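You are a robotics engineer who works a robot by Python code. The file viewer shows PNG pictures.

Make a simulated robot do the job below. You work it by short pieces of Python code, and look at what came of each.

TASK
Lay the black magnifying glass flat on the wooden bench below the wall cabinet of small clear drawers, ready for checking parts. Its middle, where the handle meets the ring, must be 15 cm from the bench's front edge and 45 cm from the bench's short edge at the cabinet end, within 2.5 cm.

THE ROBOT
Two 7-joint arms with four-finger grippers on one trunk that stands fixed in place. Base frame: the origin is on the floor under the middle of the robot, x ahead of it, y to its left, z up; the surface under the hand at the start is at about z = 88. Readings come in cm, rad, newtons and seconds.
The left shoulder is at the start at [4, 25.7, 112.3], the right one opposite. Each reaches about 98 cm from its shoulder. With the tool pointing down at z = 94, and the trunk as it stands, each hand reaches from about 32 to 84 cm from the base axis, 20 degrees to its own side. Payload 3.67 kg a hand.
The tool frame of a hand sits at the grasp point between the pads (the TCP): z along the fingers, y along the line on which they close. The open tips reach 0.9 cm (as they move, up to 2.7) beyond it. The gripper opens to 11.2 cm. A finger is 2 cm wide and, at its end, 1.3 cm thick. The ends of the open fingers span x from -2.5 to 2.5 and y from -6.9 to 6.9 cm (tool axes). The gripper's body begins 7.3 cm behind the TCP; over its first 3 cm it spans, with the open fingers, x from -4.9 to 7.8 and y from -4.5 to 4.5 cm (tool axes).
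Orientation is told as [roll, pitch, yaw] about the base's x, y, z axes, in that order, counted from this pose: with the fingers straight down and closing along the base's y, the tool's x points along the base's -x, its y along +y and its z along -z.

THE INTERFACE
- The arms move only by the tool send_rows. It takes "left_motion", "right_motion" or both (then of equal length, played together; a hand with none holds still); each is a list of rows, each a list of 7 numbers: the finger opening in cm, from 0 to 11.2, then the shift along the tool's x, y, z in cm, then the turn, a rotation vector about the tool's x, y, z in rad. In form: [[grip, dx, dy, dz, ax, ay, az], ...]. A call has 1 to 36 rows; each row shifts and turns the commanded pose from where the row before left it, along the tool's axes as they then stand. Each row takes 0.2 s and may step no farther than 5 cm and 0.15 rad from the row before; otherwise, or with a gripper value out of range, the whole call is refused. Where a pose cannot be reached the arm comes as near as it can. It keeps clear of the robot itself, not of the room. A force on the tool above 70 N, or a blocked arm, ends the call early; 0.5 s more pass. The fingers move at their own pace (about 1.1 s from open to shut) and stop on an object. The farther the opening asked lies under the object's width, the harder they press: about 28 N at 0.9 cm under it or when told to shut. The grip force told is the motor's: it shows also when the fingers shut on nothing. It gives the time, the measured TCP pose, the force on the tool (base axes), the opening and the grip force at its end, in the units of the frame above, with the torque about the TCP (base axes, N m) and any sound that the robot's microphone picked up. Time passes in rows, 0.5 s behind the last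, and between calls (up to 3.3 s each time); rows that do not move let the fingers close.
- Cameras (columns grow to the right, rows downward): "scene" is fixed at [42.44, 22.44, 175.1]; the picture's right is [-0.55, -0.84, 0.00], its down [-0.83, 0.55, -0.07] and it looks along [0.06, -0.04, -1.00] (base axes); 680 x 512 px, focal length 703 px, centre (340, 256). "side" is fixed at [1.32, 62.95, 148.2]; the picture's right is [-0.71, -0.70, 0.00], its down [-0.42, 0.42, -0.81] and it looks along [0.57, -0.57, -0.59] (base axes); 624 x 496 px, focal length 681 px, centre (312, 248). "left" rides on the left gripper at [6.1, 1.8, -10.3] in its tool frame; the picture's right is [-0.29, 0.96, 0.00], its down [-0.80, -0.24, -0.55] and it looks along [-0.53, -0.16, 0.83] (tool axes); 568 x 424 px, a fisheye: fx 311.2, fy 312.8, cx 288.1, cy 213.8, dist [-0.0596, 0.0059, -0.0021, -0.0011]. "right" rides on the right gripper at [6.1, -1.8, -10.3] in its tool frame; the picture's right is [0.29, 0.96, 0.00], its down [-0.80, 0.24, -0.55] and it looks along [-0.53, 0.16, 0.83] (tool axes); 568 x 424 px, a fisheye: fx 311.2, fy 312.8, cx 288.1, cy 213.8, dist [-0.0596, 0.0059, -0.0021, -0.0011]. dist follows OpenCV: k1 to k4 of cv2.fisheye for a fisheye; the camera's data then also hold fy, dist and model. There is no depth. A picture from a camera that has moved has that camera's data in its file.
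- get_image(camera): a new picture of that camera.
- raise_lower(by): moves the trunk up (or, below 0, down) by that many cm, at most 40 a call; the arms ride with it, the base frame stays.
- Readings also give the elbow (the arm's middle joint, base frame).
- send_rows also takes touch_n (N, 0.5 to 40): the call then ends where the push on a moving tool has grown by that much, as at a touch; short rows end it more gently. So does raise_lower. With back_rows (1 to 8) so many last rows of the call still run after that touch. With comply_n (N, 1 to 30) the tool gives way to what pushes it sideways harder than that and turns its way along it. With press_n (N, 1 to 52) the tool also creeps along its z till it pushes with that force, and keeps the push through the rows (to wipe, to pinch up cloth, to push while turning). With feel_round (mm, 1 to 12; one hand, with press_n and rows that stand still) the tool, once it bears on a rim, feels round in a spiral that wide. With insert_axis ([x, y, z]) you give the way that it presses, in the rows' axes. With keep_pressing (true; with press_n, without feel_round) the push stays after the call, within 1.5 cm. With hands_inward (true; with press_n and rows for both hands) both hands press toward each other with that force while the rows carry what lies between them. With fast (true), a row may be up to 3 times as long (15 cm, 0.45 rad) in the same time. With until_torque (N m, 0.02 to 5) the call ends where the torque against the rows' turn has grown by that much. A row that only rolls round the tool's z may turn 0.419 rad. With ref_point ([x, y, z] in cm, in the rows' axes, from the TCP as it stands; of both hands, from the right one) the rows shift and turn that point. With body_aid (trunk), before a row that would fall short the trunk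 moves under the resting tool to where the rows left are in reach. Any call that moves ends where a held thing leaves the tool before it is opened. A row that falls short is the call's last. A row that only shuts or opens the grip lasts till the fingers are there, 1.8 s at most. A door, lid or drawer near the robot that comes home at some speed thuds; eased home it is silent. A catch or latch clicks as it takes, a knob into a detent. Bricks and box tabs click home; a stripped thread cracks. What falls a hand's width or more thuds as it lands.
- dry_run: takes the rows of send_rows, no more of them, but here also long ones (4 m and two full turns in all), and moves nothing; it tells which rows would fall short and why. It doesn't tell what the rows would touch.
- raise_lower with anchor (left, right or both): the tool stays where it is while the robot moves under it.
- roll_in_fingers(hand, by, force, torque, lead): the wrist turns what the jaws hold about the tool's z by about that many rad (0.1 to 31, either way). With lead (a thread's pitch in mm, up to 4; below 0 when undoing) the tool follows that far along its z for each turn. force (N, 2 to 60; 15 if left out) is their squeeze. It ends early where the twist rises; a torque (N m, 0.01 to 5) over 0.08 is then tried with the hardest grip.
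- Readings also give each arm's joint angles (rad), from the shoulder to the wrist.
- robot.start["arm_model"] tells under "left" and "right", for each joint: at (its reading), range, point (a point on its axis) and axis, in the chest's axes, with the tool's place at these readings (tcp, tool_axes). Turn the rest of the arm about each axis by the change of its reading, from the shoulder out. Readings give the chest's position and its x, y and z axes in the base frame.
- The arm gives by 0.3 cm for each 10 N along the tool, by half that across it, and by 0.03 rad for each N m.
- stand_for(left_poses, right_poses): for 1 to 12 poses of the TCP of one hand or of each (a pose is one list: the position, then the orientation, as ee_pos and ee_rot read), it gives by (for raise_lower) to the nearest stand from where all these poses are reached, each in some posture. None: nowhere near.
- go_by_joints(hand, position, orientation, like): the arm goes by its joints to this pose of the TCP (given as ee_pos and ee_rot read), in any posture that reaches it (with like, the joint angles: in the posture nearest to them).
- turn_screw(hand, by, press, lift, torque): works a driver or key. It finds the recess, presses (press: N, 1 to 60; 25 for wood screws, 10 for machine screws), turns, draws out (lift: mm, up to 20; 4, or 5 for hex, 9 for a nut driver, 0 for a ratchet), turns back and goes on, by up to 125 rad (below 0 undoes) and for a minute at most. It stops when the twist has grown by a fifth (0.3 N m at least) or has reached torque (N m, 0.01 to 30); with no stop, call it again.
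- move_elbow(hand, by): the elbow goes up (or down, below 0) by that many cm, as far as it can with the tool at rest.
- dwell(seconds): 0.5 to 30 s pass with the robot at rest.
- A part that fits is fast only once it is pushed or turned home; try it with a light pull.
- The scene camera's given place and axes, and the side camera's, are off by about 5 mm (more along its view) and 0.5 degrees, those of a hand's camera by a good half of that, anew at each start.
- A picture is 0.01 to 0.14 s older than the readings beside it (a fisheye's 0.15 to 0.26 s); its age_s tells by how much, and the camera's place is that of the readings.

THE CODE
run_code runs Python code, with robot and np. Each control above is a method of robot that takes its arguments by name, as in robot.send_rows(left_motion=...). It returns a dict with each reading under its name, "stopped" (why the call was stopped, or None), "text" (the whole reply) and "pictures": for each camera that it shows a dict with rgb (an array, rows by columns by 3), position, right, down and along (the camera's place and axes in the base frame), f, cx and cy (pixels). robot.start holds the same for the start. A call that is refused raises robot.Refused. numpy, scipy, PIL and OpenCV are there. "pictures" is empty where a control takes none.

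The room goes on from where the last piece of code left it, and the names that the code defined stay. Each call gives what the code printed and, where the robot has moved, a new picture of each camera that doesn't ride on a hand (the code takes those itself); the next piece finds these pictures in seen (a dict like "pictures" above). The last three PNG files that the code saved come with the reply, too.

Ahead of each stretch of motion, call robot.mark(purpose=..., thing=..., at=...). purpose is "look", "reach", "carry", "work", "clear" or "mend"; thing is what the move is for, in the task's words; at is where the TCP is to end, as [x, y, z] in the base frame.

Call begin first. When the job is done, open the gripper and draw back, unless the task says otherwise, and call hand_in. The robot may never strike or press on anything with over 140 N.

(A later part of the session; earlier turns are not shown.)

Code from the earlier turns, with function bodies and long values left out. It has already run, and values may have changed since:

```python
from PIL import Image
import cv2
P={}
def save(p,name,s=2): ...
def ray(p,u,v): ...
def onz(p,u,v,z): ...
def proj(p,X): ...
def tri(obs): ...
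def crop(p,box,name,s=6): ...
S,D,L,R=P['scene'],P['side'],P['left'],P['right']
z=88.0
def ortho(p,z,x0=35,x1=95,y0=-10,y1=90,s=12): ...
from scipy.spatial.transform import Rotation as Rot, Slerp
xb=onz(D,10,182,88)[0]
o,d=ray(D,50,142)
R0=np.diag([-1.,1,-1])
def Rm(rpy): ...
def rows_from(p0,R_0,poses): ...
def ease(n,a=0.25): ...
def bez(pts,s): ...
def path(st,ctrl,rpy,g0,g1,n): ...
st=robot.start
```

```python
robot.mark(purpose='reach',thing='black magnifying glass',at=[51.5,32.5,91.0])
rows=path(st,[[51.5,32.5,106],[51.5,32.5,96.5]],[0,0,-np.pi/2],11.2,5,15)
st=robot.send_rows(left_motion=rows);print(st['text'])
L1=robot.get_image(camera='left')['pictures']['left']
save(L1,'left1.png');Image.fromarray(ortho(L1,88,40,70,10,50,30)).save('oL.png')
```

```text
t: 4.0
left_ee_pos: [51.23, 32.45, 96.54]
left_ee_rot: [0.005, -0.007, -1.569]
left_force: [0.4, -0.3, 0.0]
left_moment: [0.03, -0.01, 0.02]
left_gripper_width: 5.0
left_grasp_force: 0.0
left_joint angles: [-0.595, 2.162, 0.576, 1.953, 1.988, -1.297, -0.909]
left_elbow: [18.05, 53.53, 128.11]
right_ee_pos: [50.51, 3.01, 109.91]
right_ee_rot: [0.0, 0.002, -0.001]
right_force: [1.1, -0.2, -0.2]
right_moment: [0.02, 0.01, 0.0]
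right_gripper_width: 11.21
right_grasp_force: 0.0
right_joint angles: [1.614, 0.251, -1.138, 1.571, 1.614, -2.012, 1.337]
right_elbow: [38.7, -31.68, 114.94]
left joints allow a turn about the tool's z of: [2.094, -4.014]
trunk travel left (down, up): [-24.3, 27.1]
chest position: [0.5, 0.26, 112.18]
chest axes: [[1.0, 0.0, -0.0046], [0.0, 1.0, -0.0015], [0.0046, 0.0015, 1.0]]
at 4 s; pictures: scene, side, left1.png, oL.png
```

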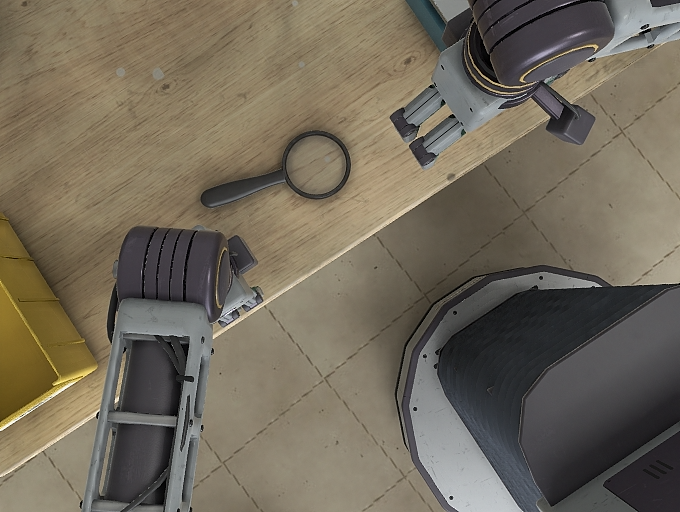

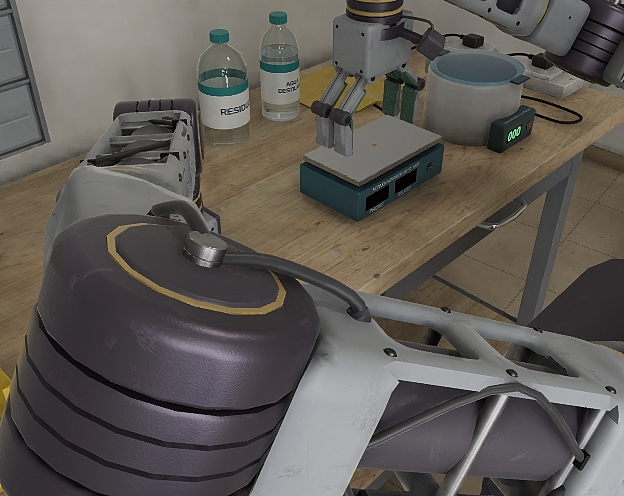

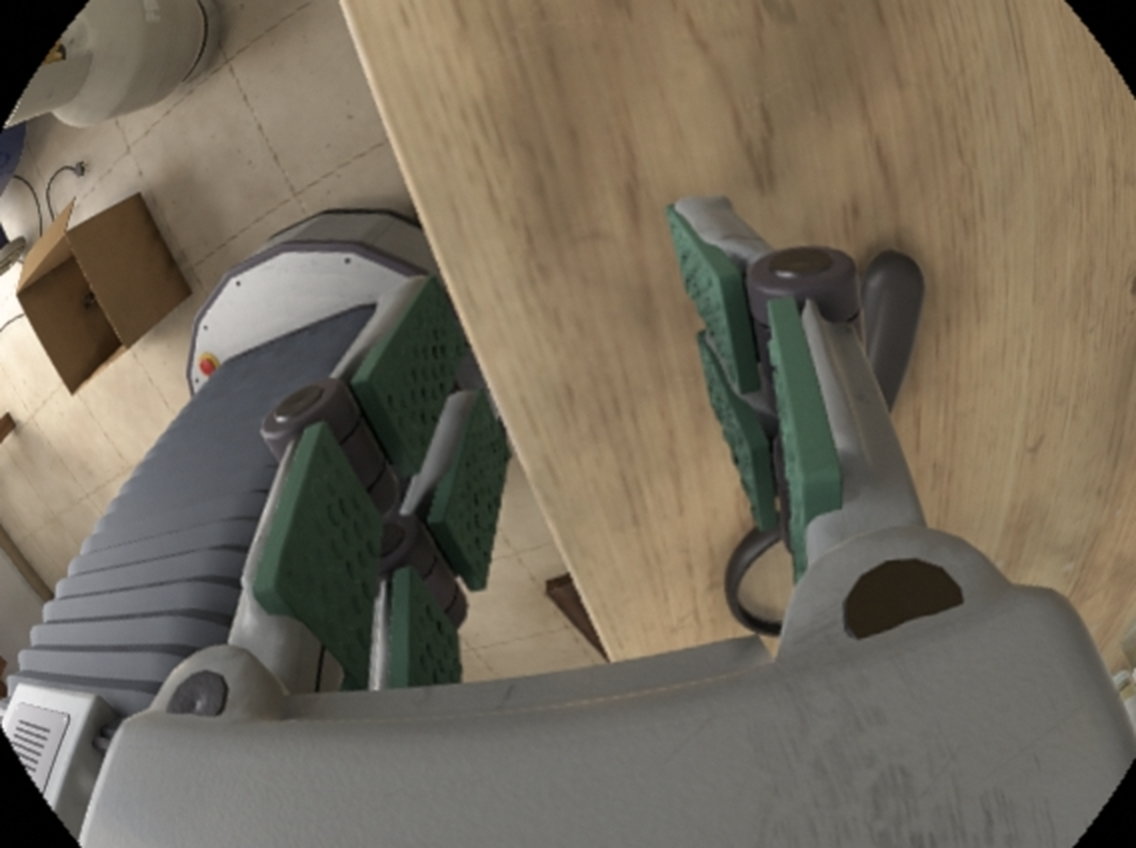

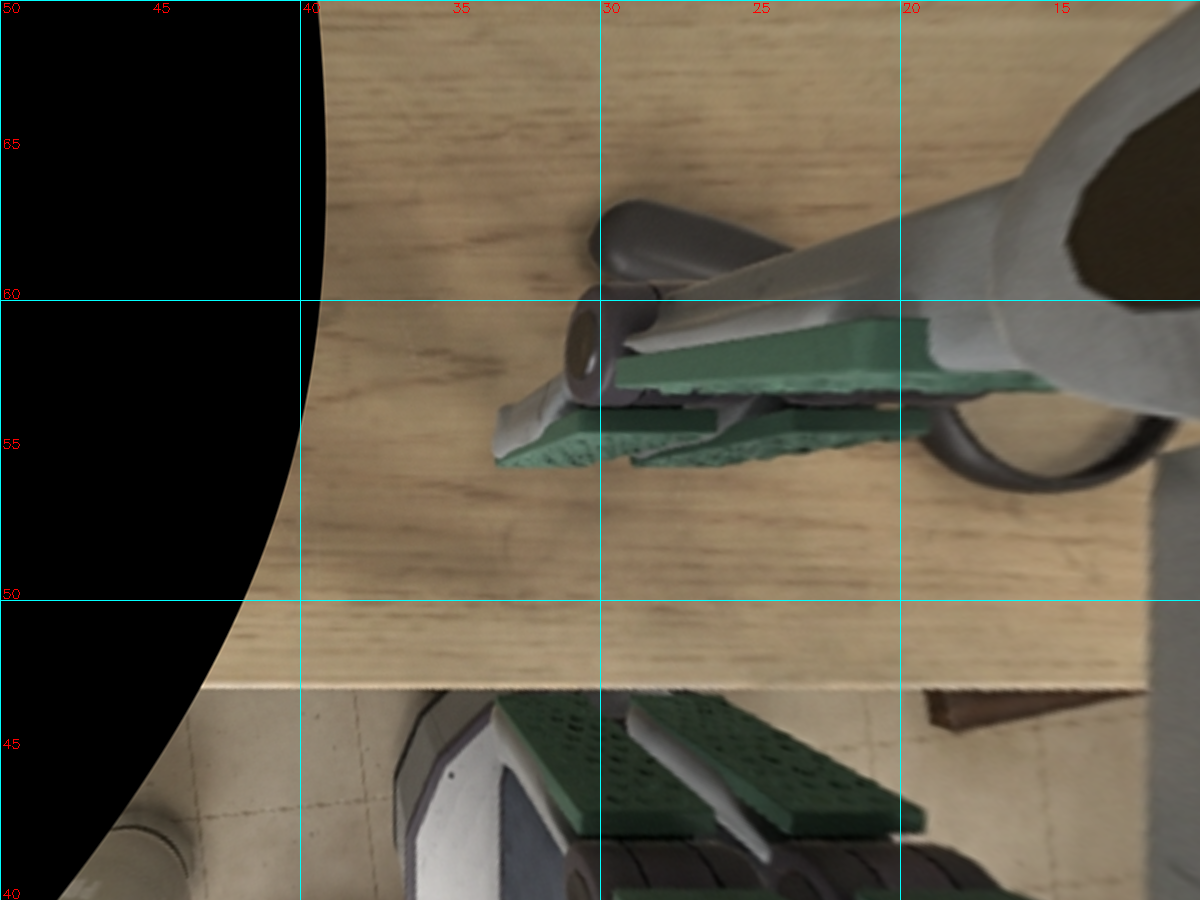

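```python
S1=robot.get_image(camera='scene')['pictures']['scene']
def mag(p,z=89.0,box=(50,72,5,35)):
    s=20;x0,x1,y0,y1=box
    xs=np.arange(x1,x0,-1/s); ys=np.arange(y1,y0,-1/s)
    Y,X=np.meshgrid(ys,xs); Q=np.stack([X,Y,np.full_like(X,z)],-1)-p['position']
    c0,c1,c2=Q@p['right'],Q@p['down'],Q@p['along']
    u=p['cx']+p['f']*c0/c2;v=p['cy']+p['f']*c1/c2
    im=cv2.remap(np.asarray(p['rgb']).astype(np.uint8),(u-.5).astype(np.float32),(v-.5).astype(np.float32),cv2.INTER_CUBIC).astype(int)
    m=((im[...,0]-im[...,2])<18).astype(np.uint8)
    n,lab,stt,_=cv2.connectedComponentsWithStats(m)
    out=[]
    for i in np.argsort(-stt[1:,4])[:2]+1:
        pts=np.c_[X[lab==i],Y[lab==i]];c=pts.mean(0);w,V=np.linalg.eigh(np.cov(pts.T));a=V[:,1]*np.sign(V[1,1]);t=(pts-c)@a
        out.append((c+a*t.min(),c+a*t.max(),np.degrees(np.arctan2(a[0],a[1])),t.max()-t.min()))
    return out
print(mag(S,box=(47.9,60,15,42))[0]);print(mag(seen['scene'],box=(53.5,70,5,32)));print(mag(S1,box=(53.5,70,5,32)))
Image.fromarray(ortho(S1,89,40,70,5,45,30)).save('oS.png')
df=np.abs(S1['rgb'].astype(int)-S['rgb'].astype(int)).astype(np.uint8);Image.fromarray(np.clip(df.astype(int)*3,0,255).astype(np.uint8)).save('diff.png')
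# finger tip reach from the hand camera
pt=np.array(st['left_ee_pos']);Rt=Rm(st['left_ee_rot'])
for (u,v),yy in [((334,104),2.5),((349,166),2.5),((217,138),-2.5),((241,195),-2.5),((255,225),-2.5)]:
    o,d=ray(L1,u,v);o=Rt.T@(o-pt);d=Rt.T@d;print(o+d*(yy-o[1])/d[1], o+d*(2.5-o[2])/d[2])
```

```text
code6:14: RuntimeWarning: Degrees of freedom <= 0 for slice
  pts=np.c_[X[lab==i],Y[lab==i]];c=pts.mean(0);w,V=np.linalg.eigh(np.cov(pts.T));a=V[:,1]*np.sign(V[1,1]);t=(pts-c)@a
numpy/lib/_function_base_impl.py:2914: RuntimeWarning: divide by zero encountered in divide
  c *= np.true_divide(1, fact)
numpy/lib/_function_base_impl.py:2914: RuntimeWarning: invalid value encountered in multiply
  c *= np.true_divide(1, fact)
(array([52.02, 18.3 ]), array([52. , 37.4]), np.float64(-0.04162815746640692), np.float64(19.10024925073678))
[(array([57.61, 11.3 ]), array([62.25, 29.9 ]), np.float64(14.003706774327668), np.float64(19.17220392797772)), (array([55.58, 28.04]), array([53.74, 32.09]), np.float64(-24.415945731172947), np.float64(4.443834469782248))]
[(array([57.6 , 11.31]), array([62.25, 29.9 ]), np.float64(14.043922371283776), np.float64(19.16036296350979)), (array([55.6 , 28.05]), array([53.74, 32.09]), np.float64(-24.78278290191595), np.float64(4.4491090093086445))]
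[ 3.7   2.5  -1.49] [2.64 2.8  2.5 ]
[ 1.62  2.5  -1.45] [-0.36  2.8   2.5 ]
[ 2.62 -2.5   2.62] [ 2.65 -2.46  2.5 ]
[-0.46 -2.5   2.64] [-0.39 -2.45  2.5 ]
[-2.41 -2.5   2.79] [-2.22 -2.4   2.5 ]
at 4 s; pictures: oS.png, diff.png
```

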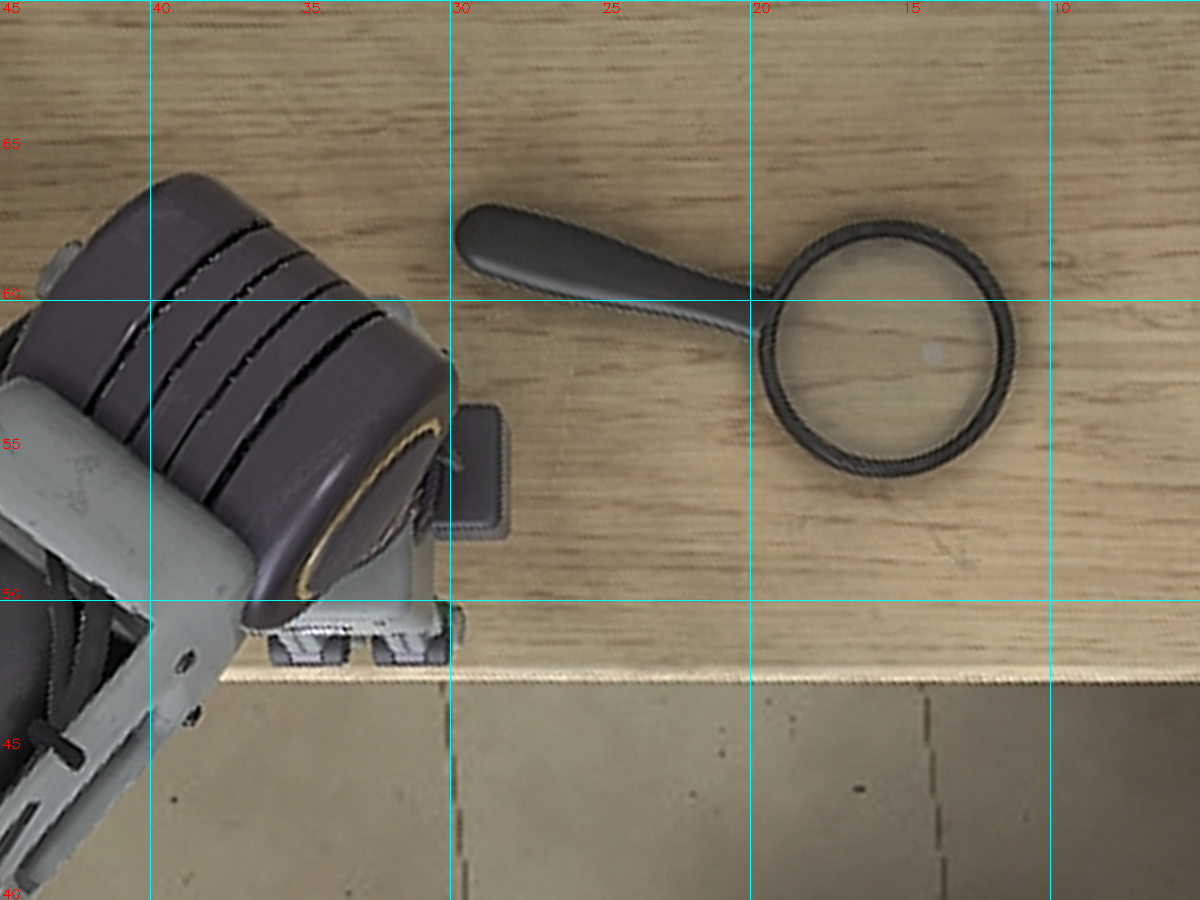

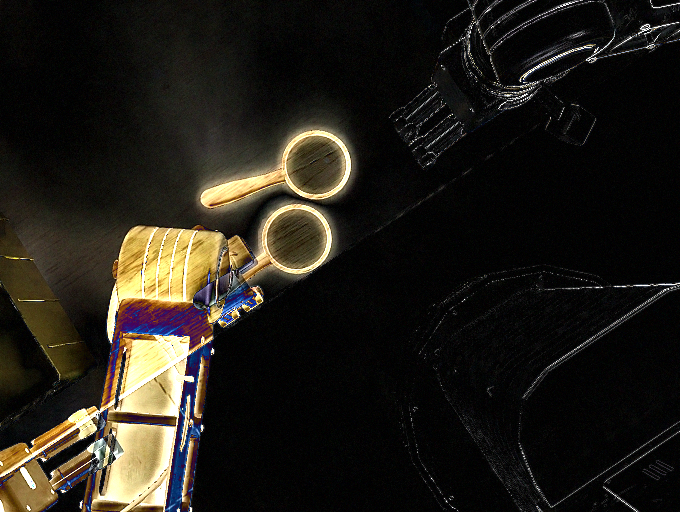

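```python
def orth2(p,z,box,s=15):
    x0,x1,y0,y1=box
    xs=np.arange(x1,x0,-1/s); ys=np.arange(y1,y0,-1/s)
    Y,X=np.meshgrid(ys,xs); Q=np.stack([X,Y,np.full_like(X,z)],-1)-p['position']
    c0,c1,c2=Q@p['right'],Q@p['down'],Q@p['along']
    if p.get('model')=='fisheye':
        r=np.hypot(c0,c1);t=np.arctan2(r,c2);k=p['dist'];td=t*(1+k[0]*t**2+k[1]*t**4+k[2]*t**6+k[3]*t**8)
        u=p['cx']+p['f']*td*c0/r;v=p['cy']+p['fy']*td*c1/r
    else:
        u=p['cx']+p['f']*c0/c2;v=p['cy']+p['f']*c1/c2
    g=cv2.remap(np.asarray(p['rgb']).astype(np.float32).mean(2),(u-.5).astype(np.float32),(v-.5).astype(np.float32),cv2.INTER_CUBIC)
    return cv2.GaussianBlur(g,(0,0),1.2)-cv2.GaussianBlur(g,(0,0),6)
def match(a,b,z,box,m=2,s=15):
    big=(box[0]-m,box[1]+m,box[2]-m,box[3]+m)
    T=orth2(a,z,box);I=orth2(b,z,big)
    r=cv2.matchTemplate(I,T,cv2.TM_CCOEFF_NORMED);_,mx,_,(c,rr)=cv2.minMaxLoc(r)
    return round(mx,2),round(m-rr/s,2),round(m-c/s,2)
for z in (87.5,88,88.5):
    print(z,'L1->L',match(L1,L,z,(56,66,35,38.5)),'L1->S',match(L1,S,z,(57,68,32,38.5)),'L->S',match(L,S,z,(55,68,37,47)),'L1->D',match(L1,D,z,(57,68,32,37)),'L1->S1',match(L1,S1,z,(48,53,13,27)),'D->S',match(D,S,z,(57,70,15,35)))
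```

```text
87.5 L1->L (0.77, -0.33, -0.33) L1->S (0.65, 0.33, -0.73) L->S (0.79, 0.73, -0.47) L1->D (0.54, 0.27, -0.33) L1->S1 (0.83, 0.73, -0.27) D->S (0.74, 0.07, -0.4)
88 L1->L (0.81, -0.47, -0.07) L1->S (0.9, 0.47, -0.87) L->S (0.79, 0.93, -0.73) L1->D (0.78, 0.0, -0.2) L1->S1 (0.91, 0.6, -0.8) D->S (0.86, 0.47, -0.73)
88.5 L1->L (0.84, -0.6, 0.27) L1->S (0.89, 0.6, -1.0) L->S (0.69, 1.2, -1.13) L1->D (0.92, -0.27, -0.07) L1->S1 (0.85, 0.47, -1.33) D->S (0.82, 0.87, -1.07)
at 4 s; pictures: none, as the robot has not moved
```

```python
yaw=np.radians(-104)
robot.mark(purpose='reach',thing='black magnifying glass',at=[60.4,25.45,91.0])
rows=path(st,[[59,26.5,97],[60.4,25.45,96.5],[60.4,25.45,93.3]],[0,0,yaw],5,5,9)
st=robot.send_rows(left_motion=rows);print(st['text'])
L2=robot.get_image(camera='left')['pictures']['left']
save(L2,'left2.png');Image.fromarray(ortho(L2,88.9,45,75,0,40,30)).save('oL.png')
```

```text
t: 6.2
left_ee_pos: [60.3, 25.27, 93.24]
left_ee_rot: [-0.003, 0.006, -1.821]
left_force: [0.0, 0.4, 0.3]
left_moment: [-0.02, 0.02, -0.03]
left_gripper_width: 5.0
left_grasp_force: 0.1
left_joint angles: [-0.899, 2.464, 0.74, 1.642, 2.075, -1.218, -1.162]
left_elbow: [27.79, 45.65, 128.3]
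right_ee_pos: [50.48, 3.03, 109.93]
right_ee_rot: [0.0, 0.002, -0.001]
right_force: [-0.8, -0.1, -1.0]
right_moment: [0.01, 0.02, -0.01]
right_gripper_width: 11.21
right_grasp_force: 0.0
right_joint angles: [1.614, 0.25, -1.138, 1.571, 1.614, -2.014, 1.34]
right_elbow: [38.66, -31.63, 115.34]
left joints allow a turn about the tool's z of: [1.92, -4.189]
trunk travel left (down, up): [-24.3, 27.1]
chest position: [0.55, 0.23, 112.18]
chest axes: [[1.0, -0.0001, -0.005], [0.0001, 1.0, -0.0012], [0.005, 0.0012, 1.0]]
at 6 s; pictures: scene, side, left2.png, oL.png
```

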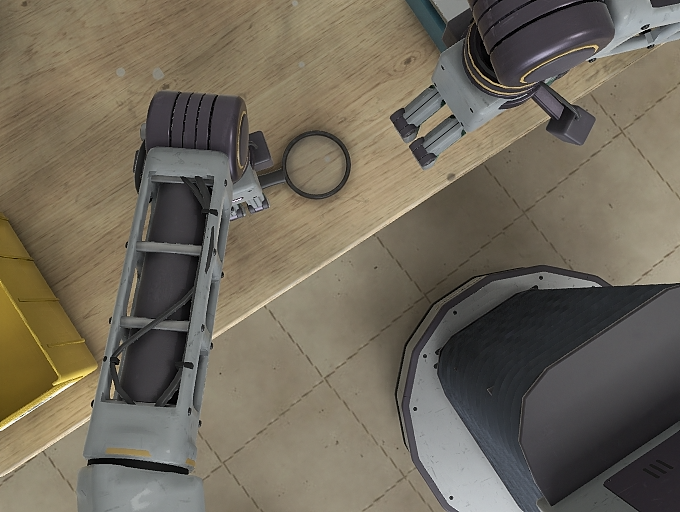

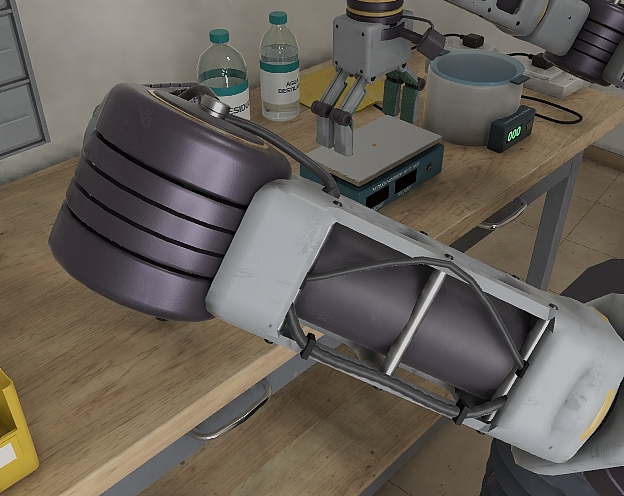

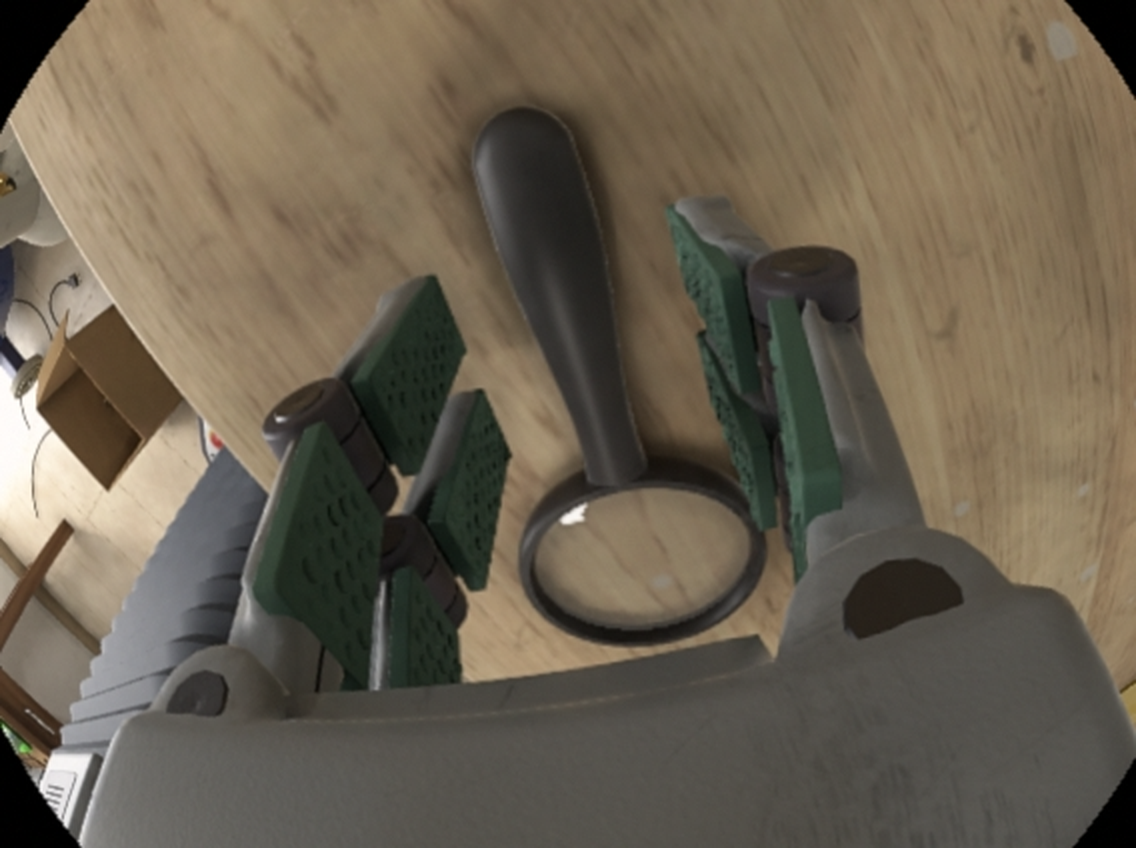

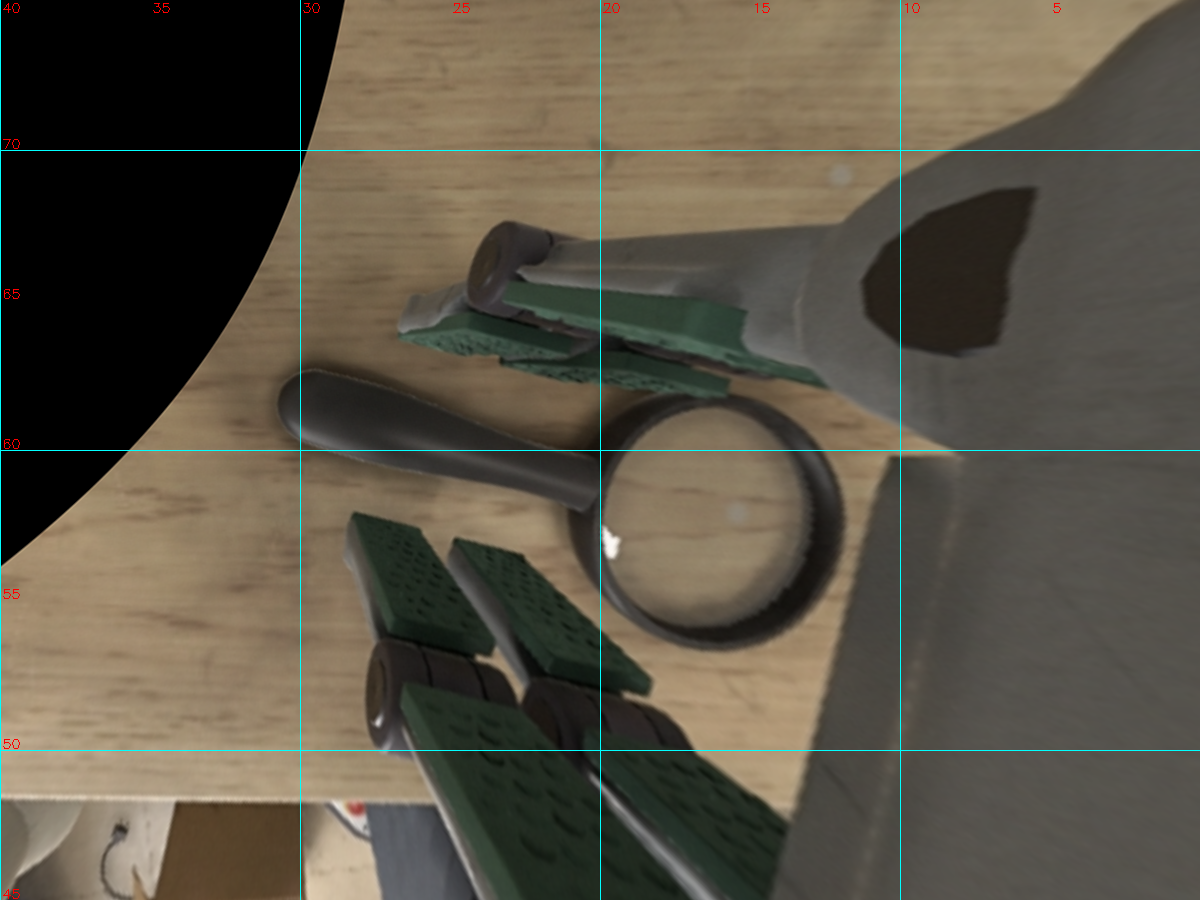

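```python
for z in (87.5,88,88.5):
    print(z,'L2->L1',match(L2,L1,z,(49,55,29,33)),match(L2,L1,z,(68,75,17,27)))
rows=path(st,[[60.3,25.27,91.0]],[0,0,yaw],5,4,5)
st=robot.send_rows(left_motion=rows,touch_n=5);print(st['text'])
if st['stopped'] is None:
    st=robot.send_rows(left_motion=[[1.2,0,0,0,0,0,0]]);print(st['text'])
L3=robot.get_image(camera='left')['pictures']['left'];save(L3,'left3.png')
```

```text
87.5 L2->L1 (0.53, 0.2, -0.33) (0.91, 0.53, -0.27)
88 L2->L1 (0.68, -0.13, -0.13) (0.9, 0.27, -0.13)
88.5 L2->L1 (0.82, -0.47, 0.07) (0.86, 0.0, 0.07)
t: 7.6
left_ee_pos: [60.72, 25.39, 90.97]
left_ee_rot: [-0.003, 0.0, -1.814]
left_force: [0.3, -0.2, -0.3]
left_moment: [-0.01, -0.03, -0.01]
left_gripper_width: 3.96
left_grasp_force: 0.1
left_joint angles: [-0.937, 2.47, 0.733, 1.639, 2.063, -1.178, -1.155]
left_elbow: [28.86, 45.81, 127.56]
right_ee_pos: [50.52, 3.01, 109.91]
right_ee_rot: [0.0, 0.002, -0.001]
right_force: [0.5, -0.6, 0.6]
right_moment: [0.02, -0.01, 0.01]
right_gripper_width: 11.21
right_grasp_force: 0.1
right_joint angles: [1.614, 0.25, -1.138, 1.571, 1.614, -2.014, 1.339]
right_elbow: [39.05, -31.27, 115.13]
left joints allow a turn about the tool's z of: [1.92, -4.189]
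trunk travel left (down, up): [-24.3, 27.1]
chest position: [0.52, 0.16, 112.19]
chest axes: [[1.0, 0.0, -0.0052], [0.0, 1.0, -0.0011], [0.0052, 0.0011, 1.0]]
t: 8.2
left_ee_pos: [60.59, 25.53, 91.02]
left_ee_rot: [-0.005, -0.002, -1.814]
left_force: [-1.5, -0.7, 0.1]
left_mean force: [0.06, 0.0, 0.18]
left_moment: [-0.01, -0.02, 0.01]
left_gripper_width: 2.51
left_grasp_force: 27.3
left_joint angles: [-0.937, 2.468, 0.733, 1.639, 2.063, -1.18, -1.157]
left_elbow: [28.66, 45.81, 127.3]
right_ee_pos: [50.51, 3.01, 109.91]
right_ee_rot: [0.0, 0.002, -0.001]
right_force: [-0.4, 0.2, -0.1]
right_mean force: [-0.15, -0.22, 0.34]
right_moment: [-0.01, -0.01, -0.03]
right_gripper_width: 11.21
right_grasp_force: 0.1
right_joint angles: [1.614, 0.25, -1.138, 1.571, 1.614, -2.014, 1.339]
right_elbow: [38.76, -31.51, 115.48]
left joints allow a turn about the tool's z of: [1.92, -4.189]
trunk travel left (down, up): [-24.3, 27.1]
chest position: [0.5, 0.17, 112.19]
chest axes: [[1.0, 0.0, -0.0051], [0.0, 1.0, -0.0011], [0.0051, 0.0011, 1.0]]
at 8 s; pictures: scene, side, left3.png
```

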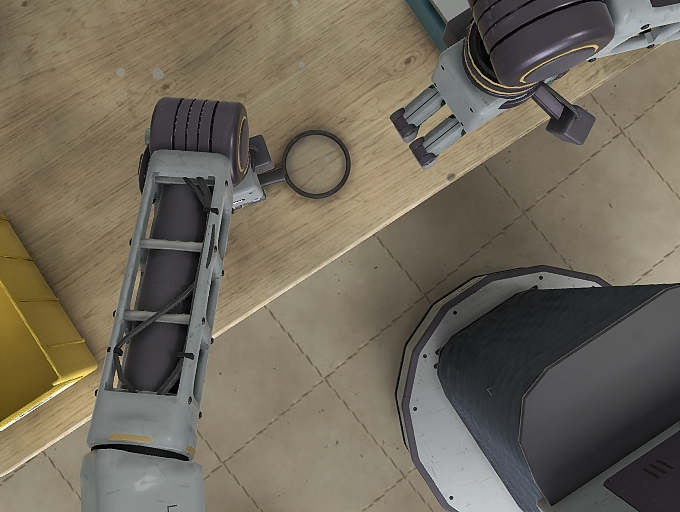

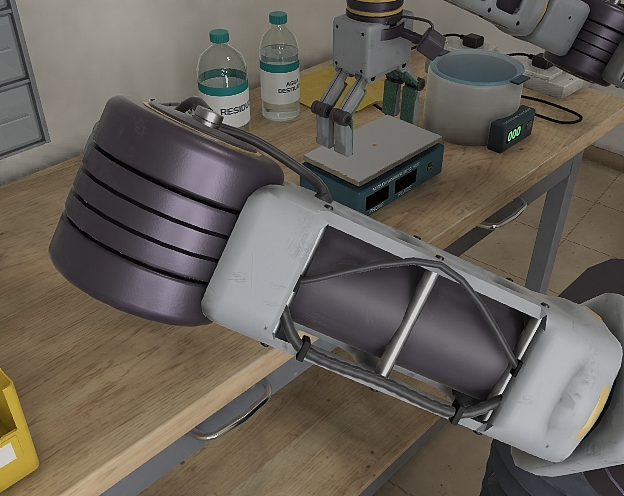

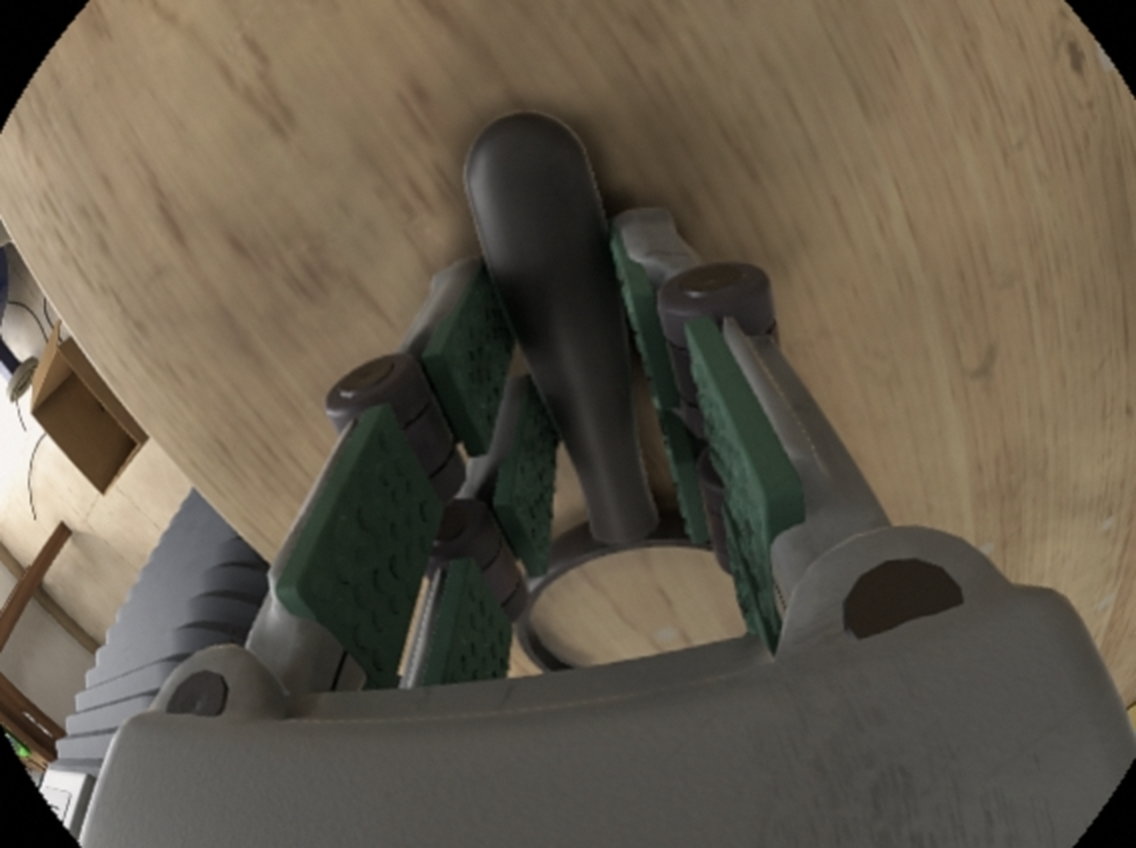

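```python
robot.mark(purpose='carry',thing='black magnifying glass',at=[63.45,30.3,91.0])
p0=np.array(st['left_ee_pos'])
rows=path(st,[[p0[0],p0[1],95],[63.45,30.3,95],[63.45,30.3,92.0]],st['left_ee_rot'],1.2,1.2,9)
st=robot.send_rows(left_motion=rows);print(st['text'])
L4=robot.get_image(camera='left')['pictures']['left'];save(L4,'left4.png')
S4=robot.get_image(camera='scene')['pictures']['scene'];Image.fromarray(ortho(S4,90,42,72,5,45,30)).save('oS.png')
```

```text
t: 10.2
left_ee_pos: [63.32, 30.29, 91.99]
left_ee_rot: [-0.005, 0.001, -1.814]
left_force: [0.3, 0.4, -0.9]
left_moment: [0.08, -0.03, 0.02]
left_gripper_width: 2.44
left_grasp_force: 28.1
left_joint angles: [-0.96, 2.438, 0.733, 1.513, 2.073, -1.232, -1.286]
left_elbow: [28.22, 46.74, 126.36]
right_ee_pos: [50.51, 3.02, 109.91]
right_ee_rot: [0.0, 0.002, -0.001]
right_force: [0.3, -0.8, -0.4]
right_moment: [0.0, 0.02, 0.03]
right_gripper_width: 11.21
right_grasp_force: 0.0
right_joint angles: [1.614, 0.25, -1.138, 1.573, 1.614, -2.014, 1.34]
right_elbow: [38.99, -31.9, 115.47]
left joints allow a turn about the tool's z of: [1.745, -4.363]
trunk travel left (down, up): [-24.3, 27.1]
chest position: [0.53, 0.19, 112.18]
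chest axes: [[1.0, 0.0, -0.0054], [0.0, 1.0, -0.0014], [0.0054, 0.0014, 1.0]]
at 10 s; pictures: scene, side, left4.png, oS.png
```

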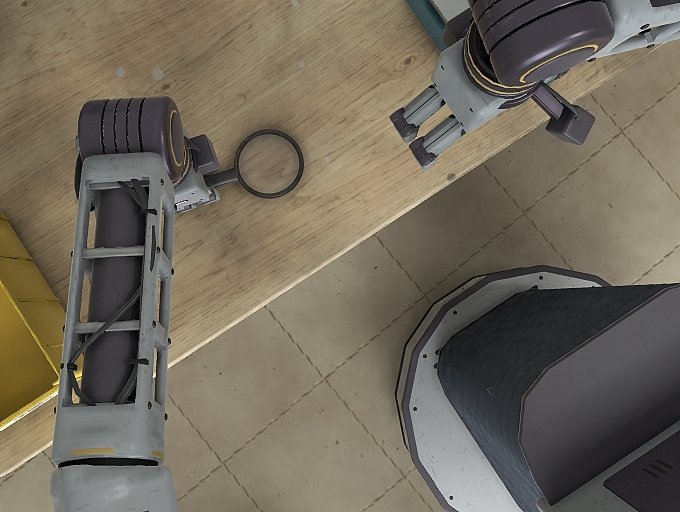

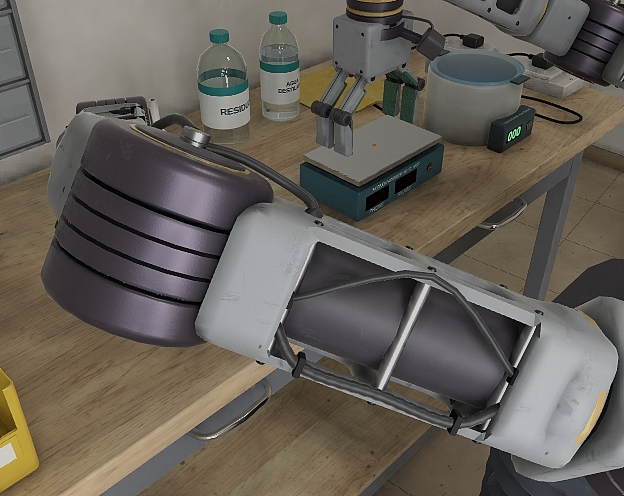

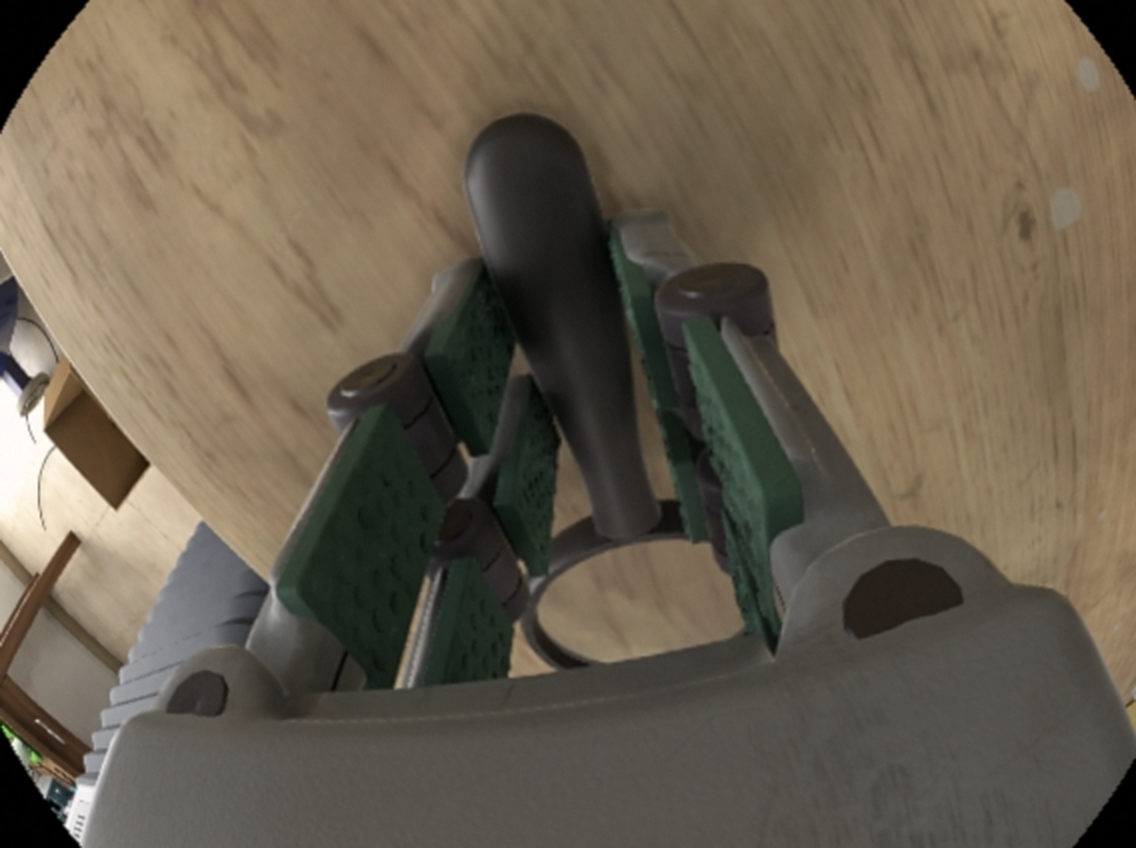

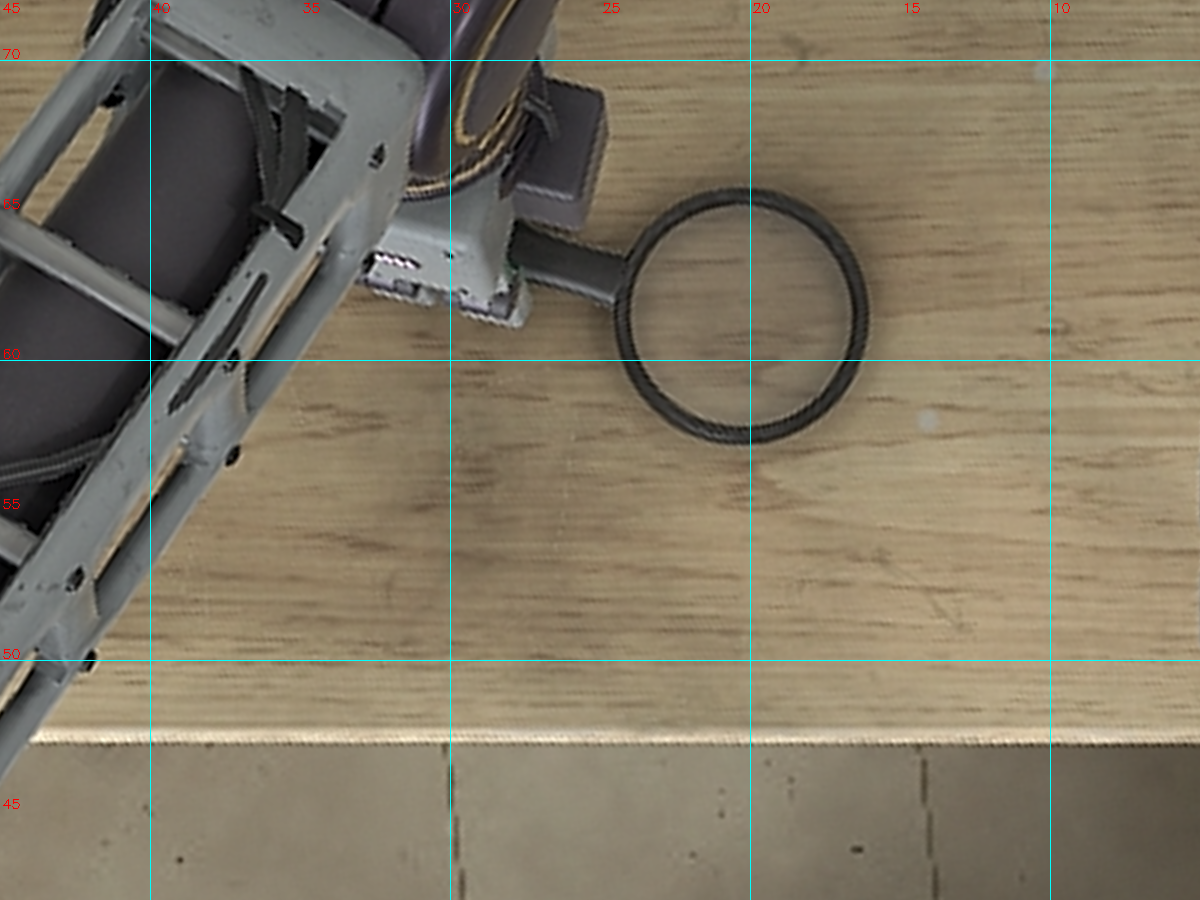

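```python
st=robot.send_rows(left_motion=[[1.2,0,0,d,0,0,0] for d in (.3,.3,.2,.15,.1,.1)],touch_n=3);print(st['text'])
L5=robot.get_image(camera='left')['pictures']['left'];save(L5,'left5.png')
```

```text
t: 12.1
left_ee_pos: [63.19, 30.16, 90.99]
left_ee_rot: [-0.006, -0.004, -1.813]
left_force: [0.9, -0.1, -0.5]
left_moment: [0.03, -0.01, 0.04]
left_gripper_width: 2.44
left_grasp_force: 27.9
left_joint angles: [-0.974, 2.436, 0.731, 1.517, 2.068, -1.215, -1.285]
left_elbow: [28.48, 46.81, 126.25]
right_ee_pos: [50.52, 3.02, 109.9]
right_ee_rot: [0.0, 0.002, -0.001]
right_force: [0.3, 0.3, -0.9]
right_moment: [-0.03, 0.03, 0.04]
right_gripper_width: 11.21
right_grasp_force: 0.1
right_joint angles: [1.614, 0.25, -1.138, 1.571, 1.614, -2.014, 1.339]
right_elbow: [38.99, -31.9, 115.47]
left joints allow a turn about the tool's z of: [1.745, -4.363]
trunk travel left (down, up): [-24.3, 27.1]
chest position: [0.52, 0.18, 112.18]
chest axes: [[1.0, 0.0, -0.0053], [0.0, 1.0, -0.0013], [0.0053, 0.0013, 1.0]]
stopped in row 6 (left hand): the force on the tool changed by as much as was asked; the commanded pose now lies on the row's line, as far along as the tool got
at 12 s; pictures: scene, side, left5.png
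```

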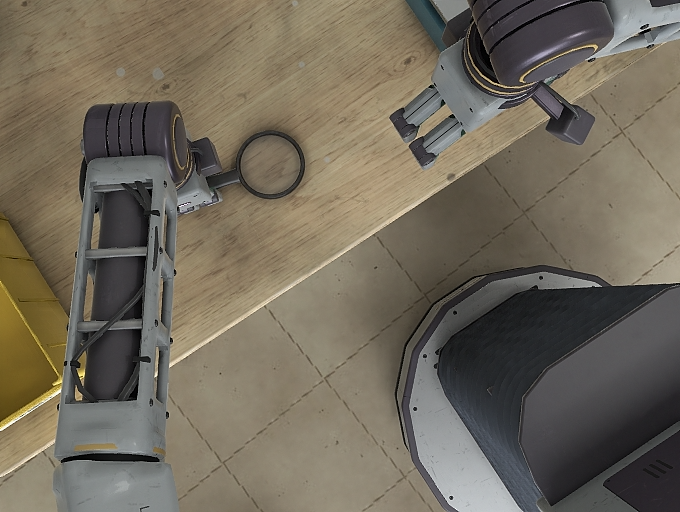

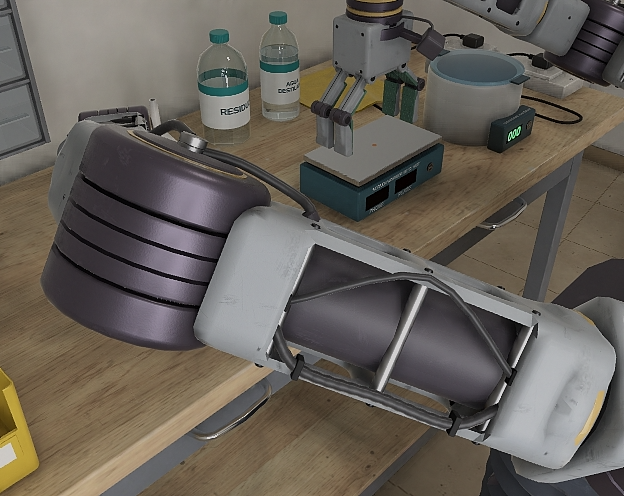

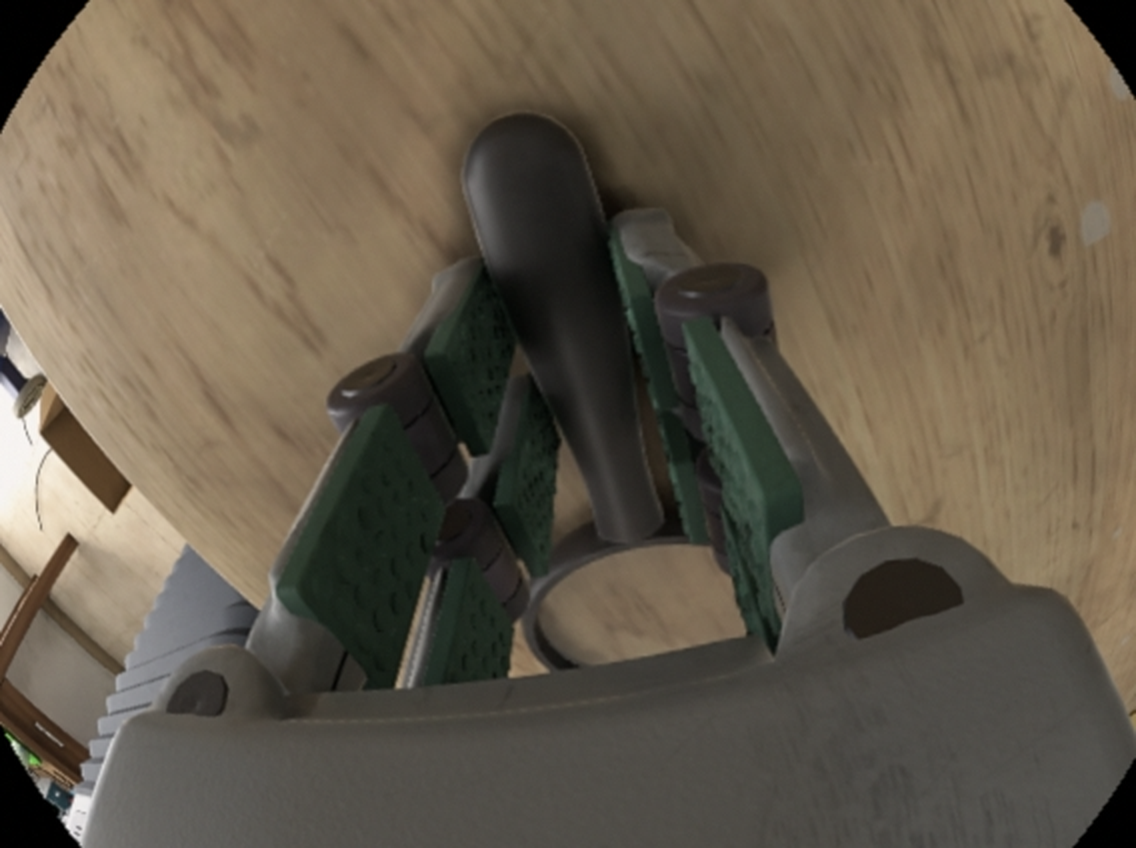

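```python
robot.mark(purpose='clear',thing='black magnifying glass',at=[57,36,107])
p0=np.array(st['left_ee_pos'])
rows=[[5,0,0,0,0,0,0]]+path(st,[[p0[0],p0[1],101],[57,36,107]],st['left_ee_rot'],5,11.2,9)
print(robot.dry_run(left_motion=rows)['text'])
st=robot.send_rows(left_motion=rows);print(st['text'])
L6=robot.get_image(camera='left')['pictures']['left'];save(L6,'left6.png')
S6=robot.get_image(camera='scene')['pictures']['scene'];Image.fromarray(ortho(S6,89,42,72,5,45,30)).save('oS.png')
Image.fromarray(ortho(L6,88.8,42,72,5,45,30)).save('oL.png')
m=mag(S6,box=(55,70,10,35.5));print(m)
a,b,ang,ln=m[0];j=a+(b-a)/ln*8.5;print('junction scene',j,'corrected',j+[-.55,.85])
```

```text
every row is in reach
t: 14.9
left_ee_pos: [56.97, 36.12, 107.08]
left_ee_rot: [0.001, -0.003, -1.815]
left_force: [-0.9, 0.0, 1.0]
left_moment: [-0.02, -0.03, -0.01]
left_gripper_width: 11.2
left_grasp_force: 0.2
left_joint angles: [-0.63, 2.234, 0.737, 1.635, 2.087, -1.524, -1.332]
left_elbow: [19.84, 51.97, 129.67]
right_ee_pos: [50.51, 3.02, 109.91]
right_ee_rot: [0.0, 0.002, -0.001]
right_force: [-0.3, -0.3, -0.1]
right_moment: [0.03, -0.01, 0.0]
right_gripper_width: 11.21
right_grasp_force: 0.1
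right_joint angles: [1.613, 0.251, -1.138, 1.571, 1.614, -2.012, 1.337]
right_elbow: [38.99, -31.9, 115.47]
left joints allow a turn about the tool's z of: [1.745, -4.538]
trunk travel left (down, up): [-24.3, 27.1]
chest position: [0.52, 0.16, 112.29]
chest axes: [[1.0, -0.0001, -0.0047], [0.0001, 1.0, -0.0017], [0.0047, 0.0017, 1.0]]
[(array([60.93, 16.01]), array([65.16, 35.76]), np.float64(12.085404986237602), np.float64(20.19484155048035)), (array([67.65, 34.39]), array([70.12, 35.06]), np.float64(74.92904478757758), np.float64(2.5589100625080112))]
junction scene [62.71 24.32] corrected [62.16 25.17]
at 15 s; pictures: scene, side, left6.png, oS.png, oL.png
```

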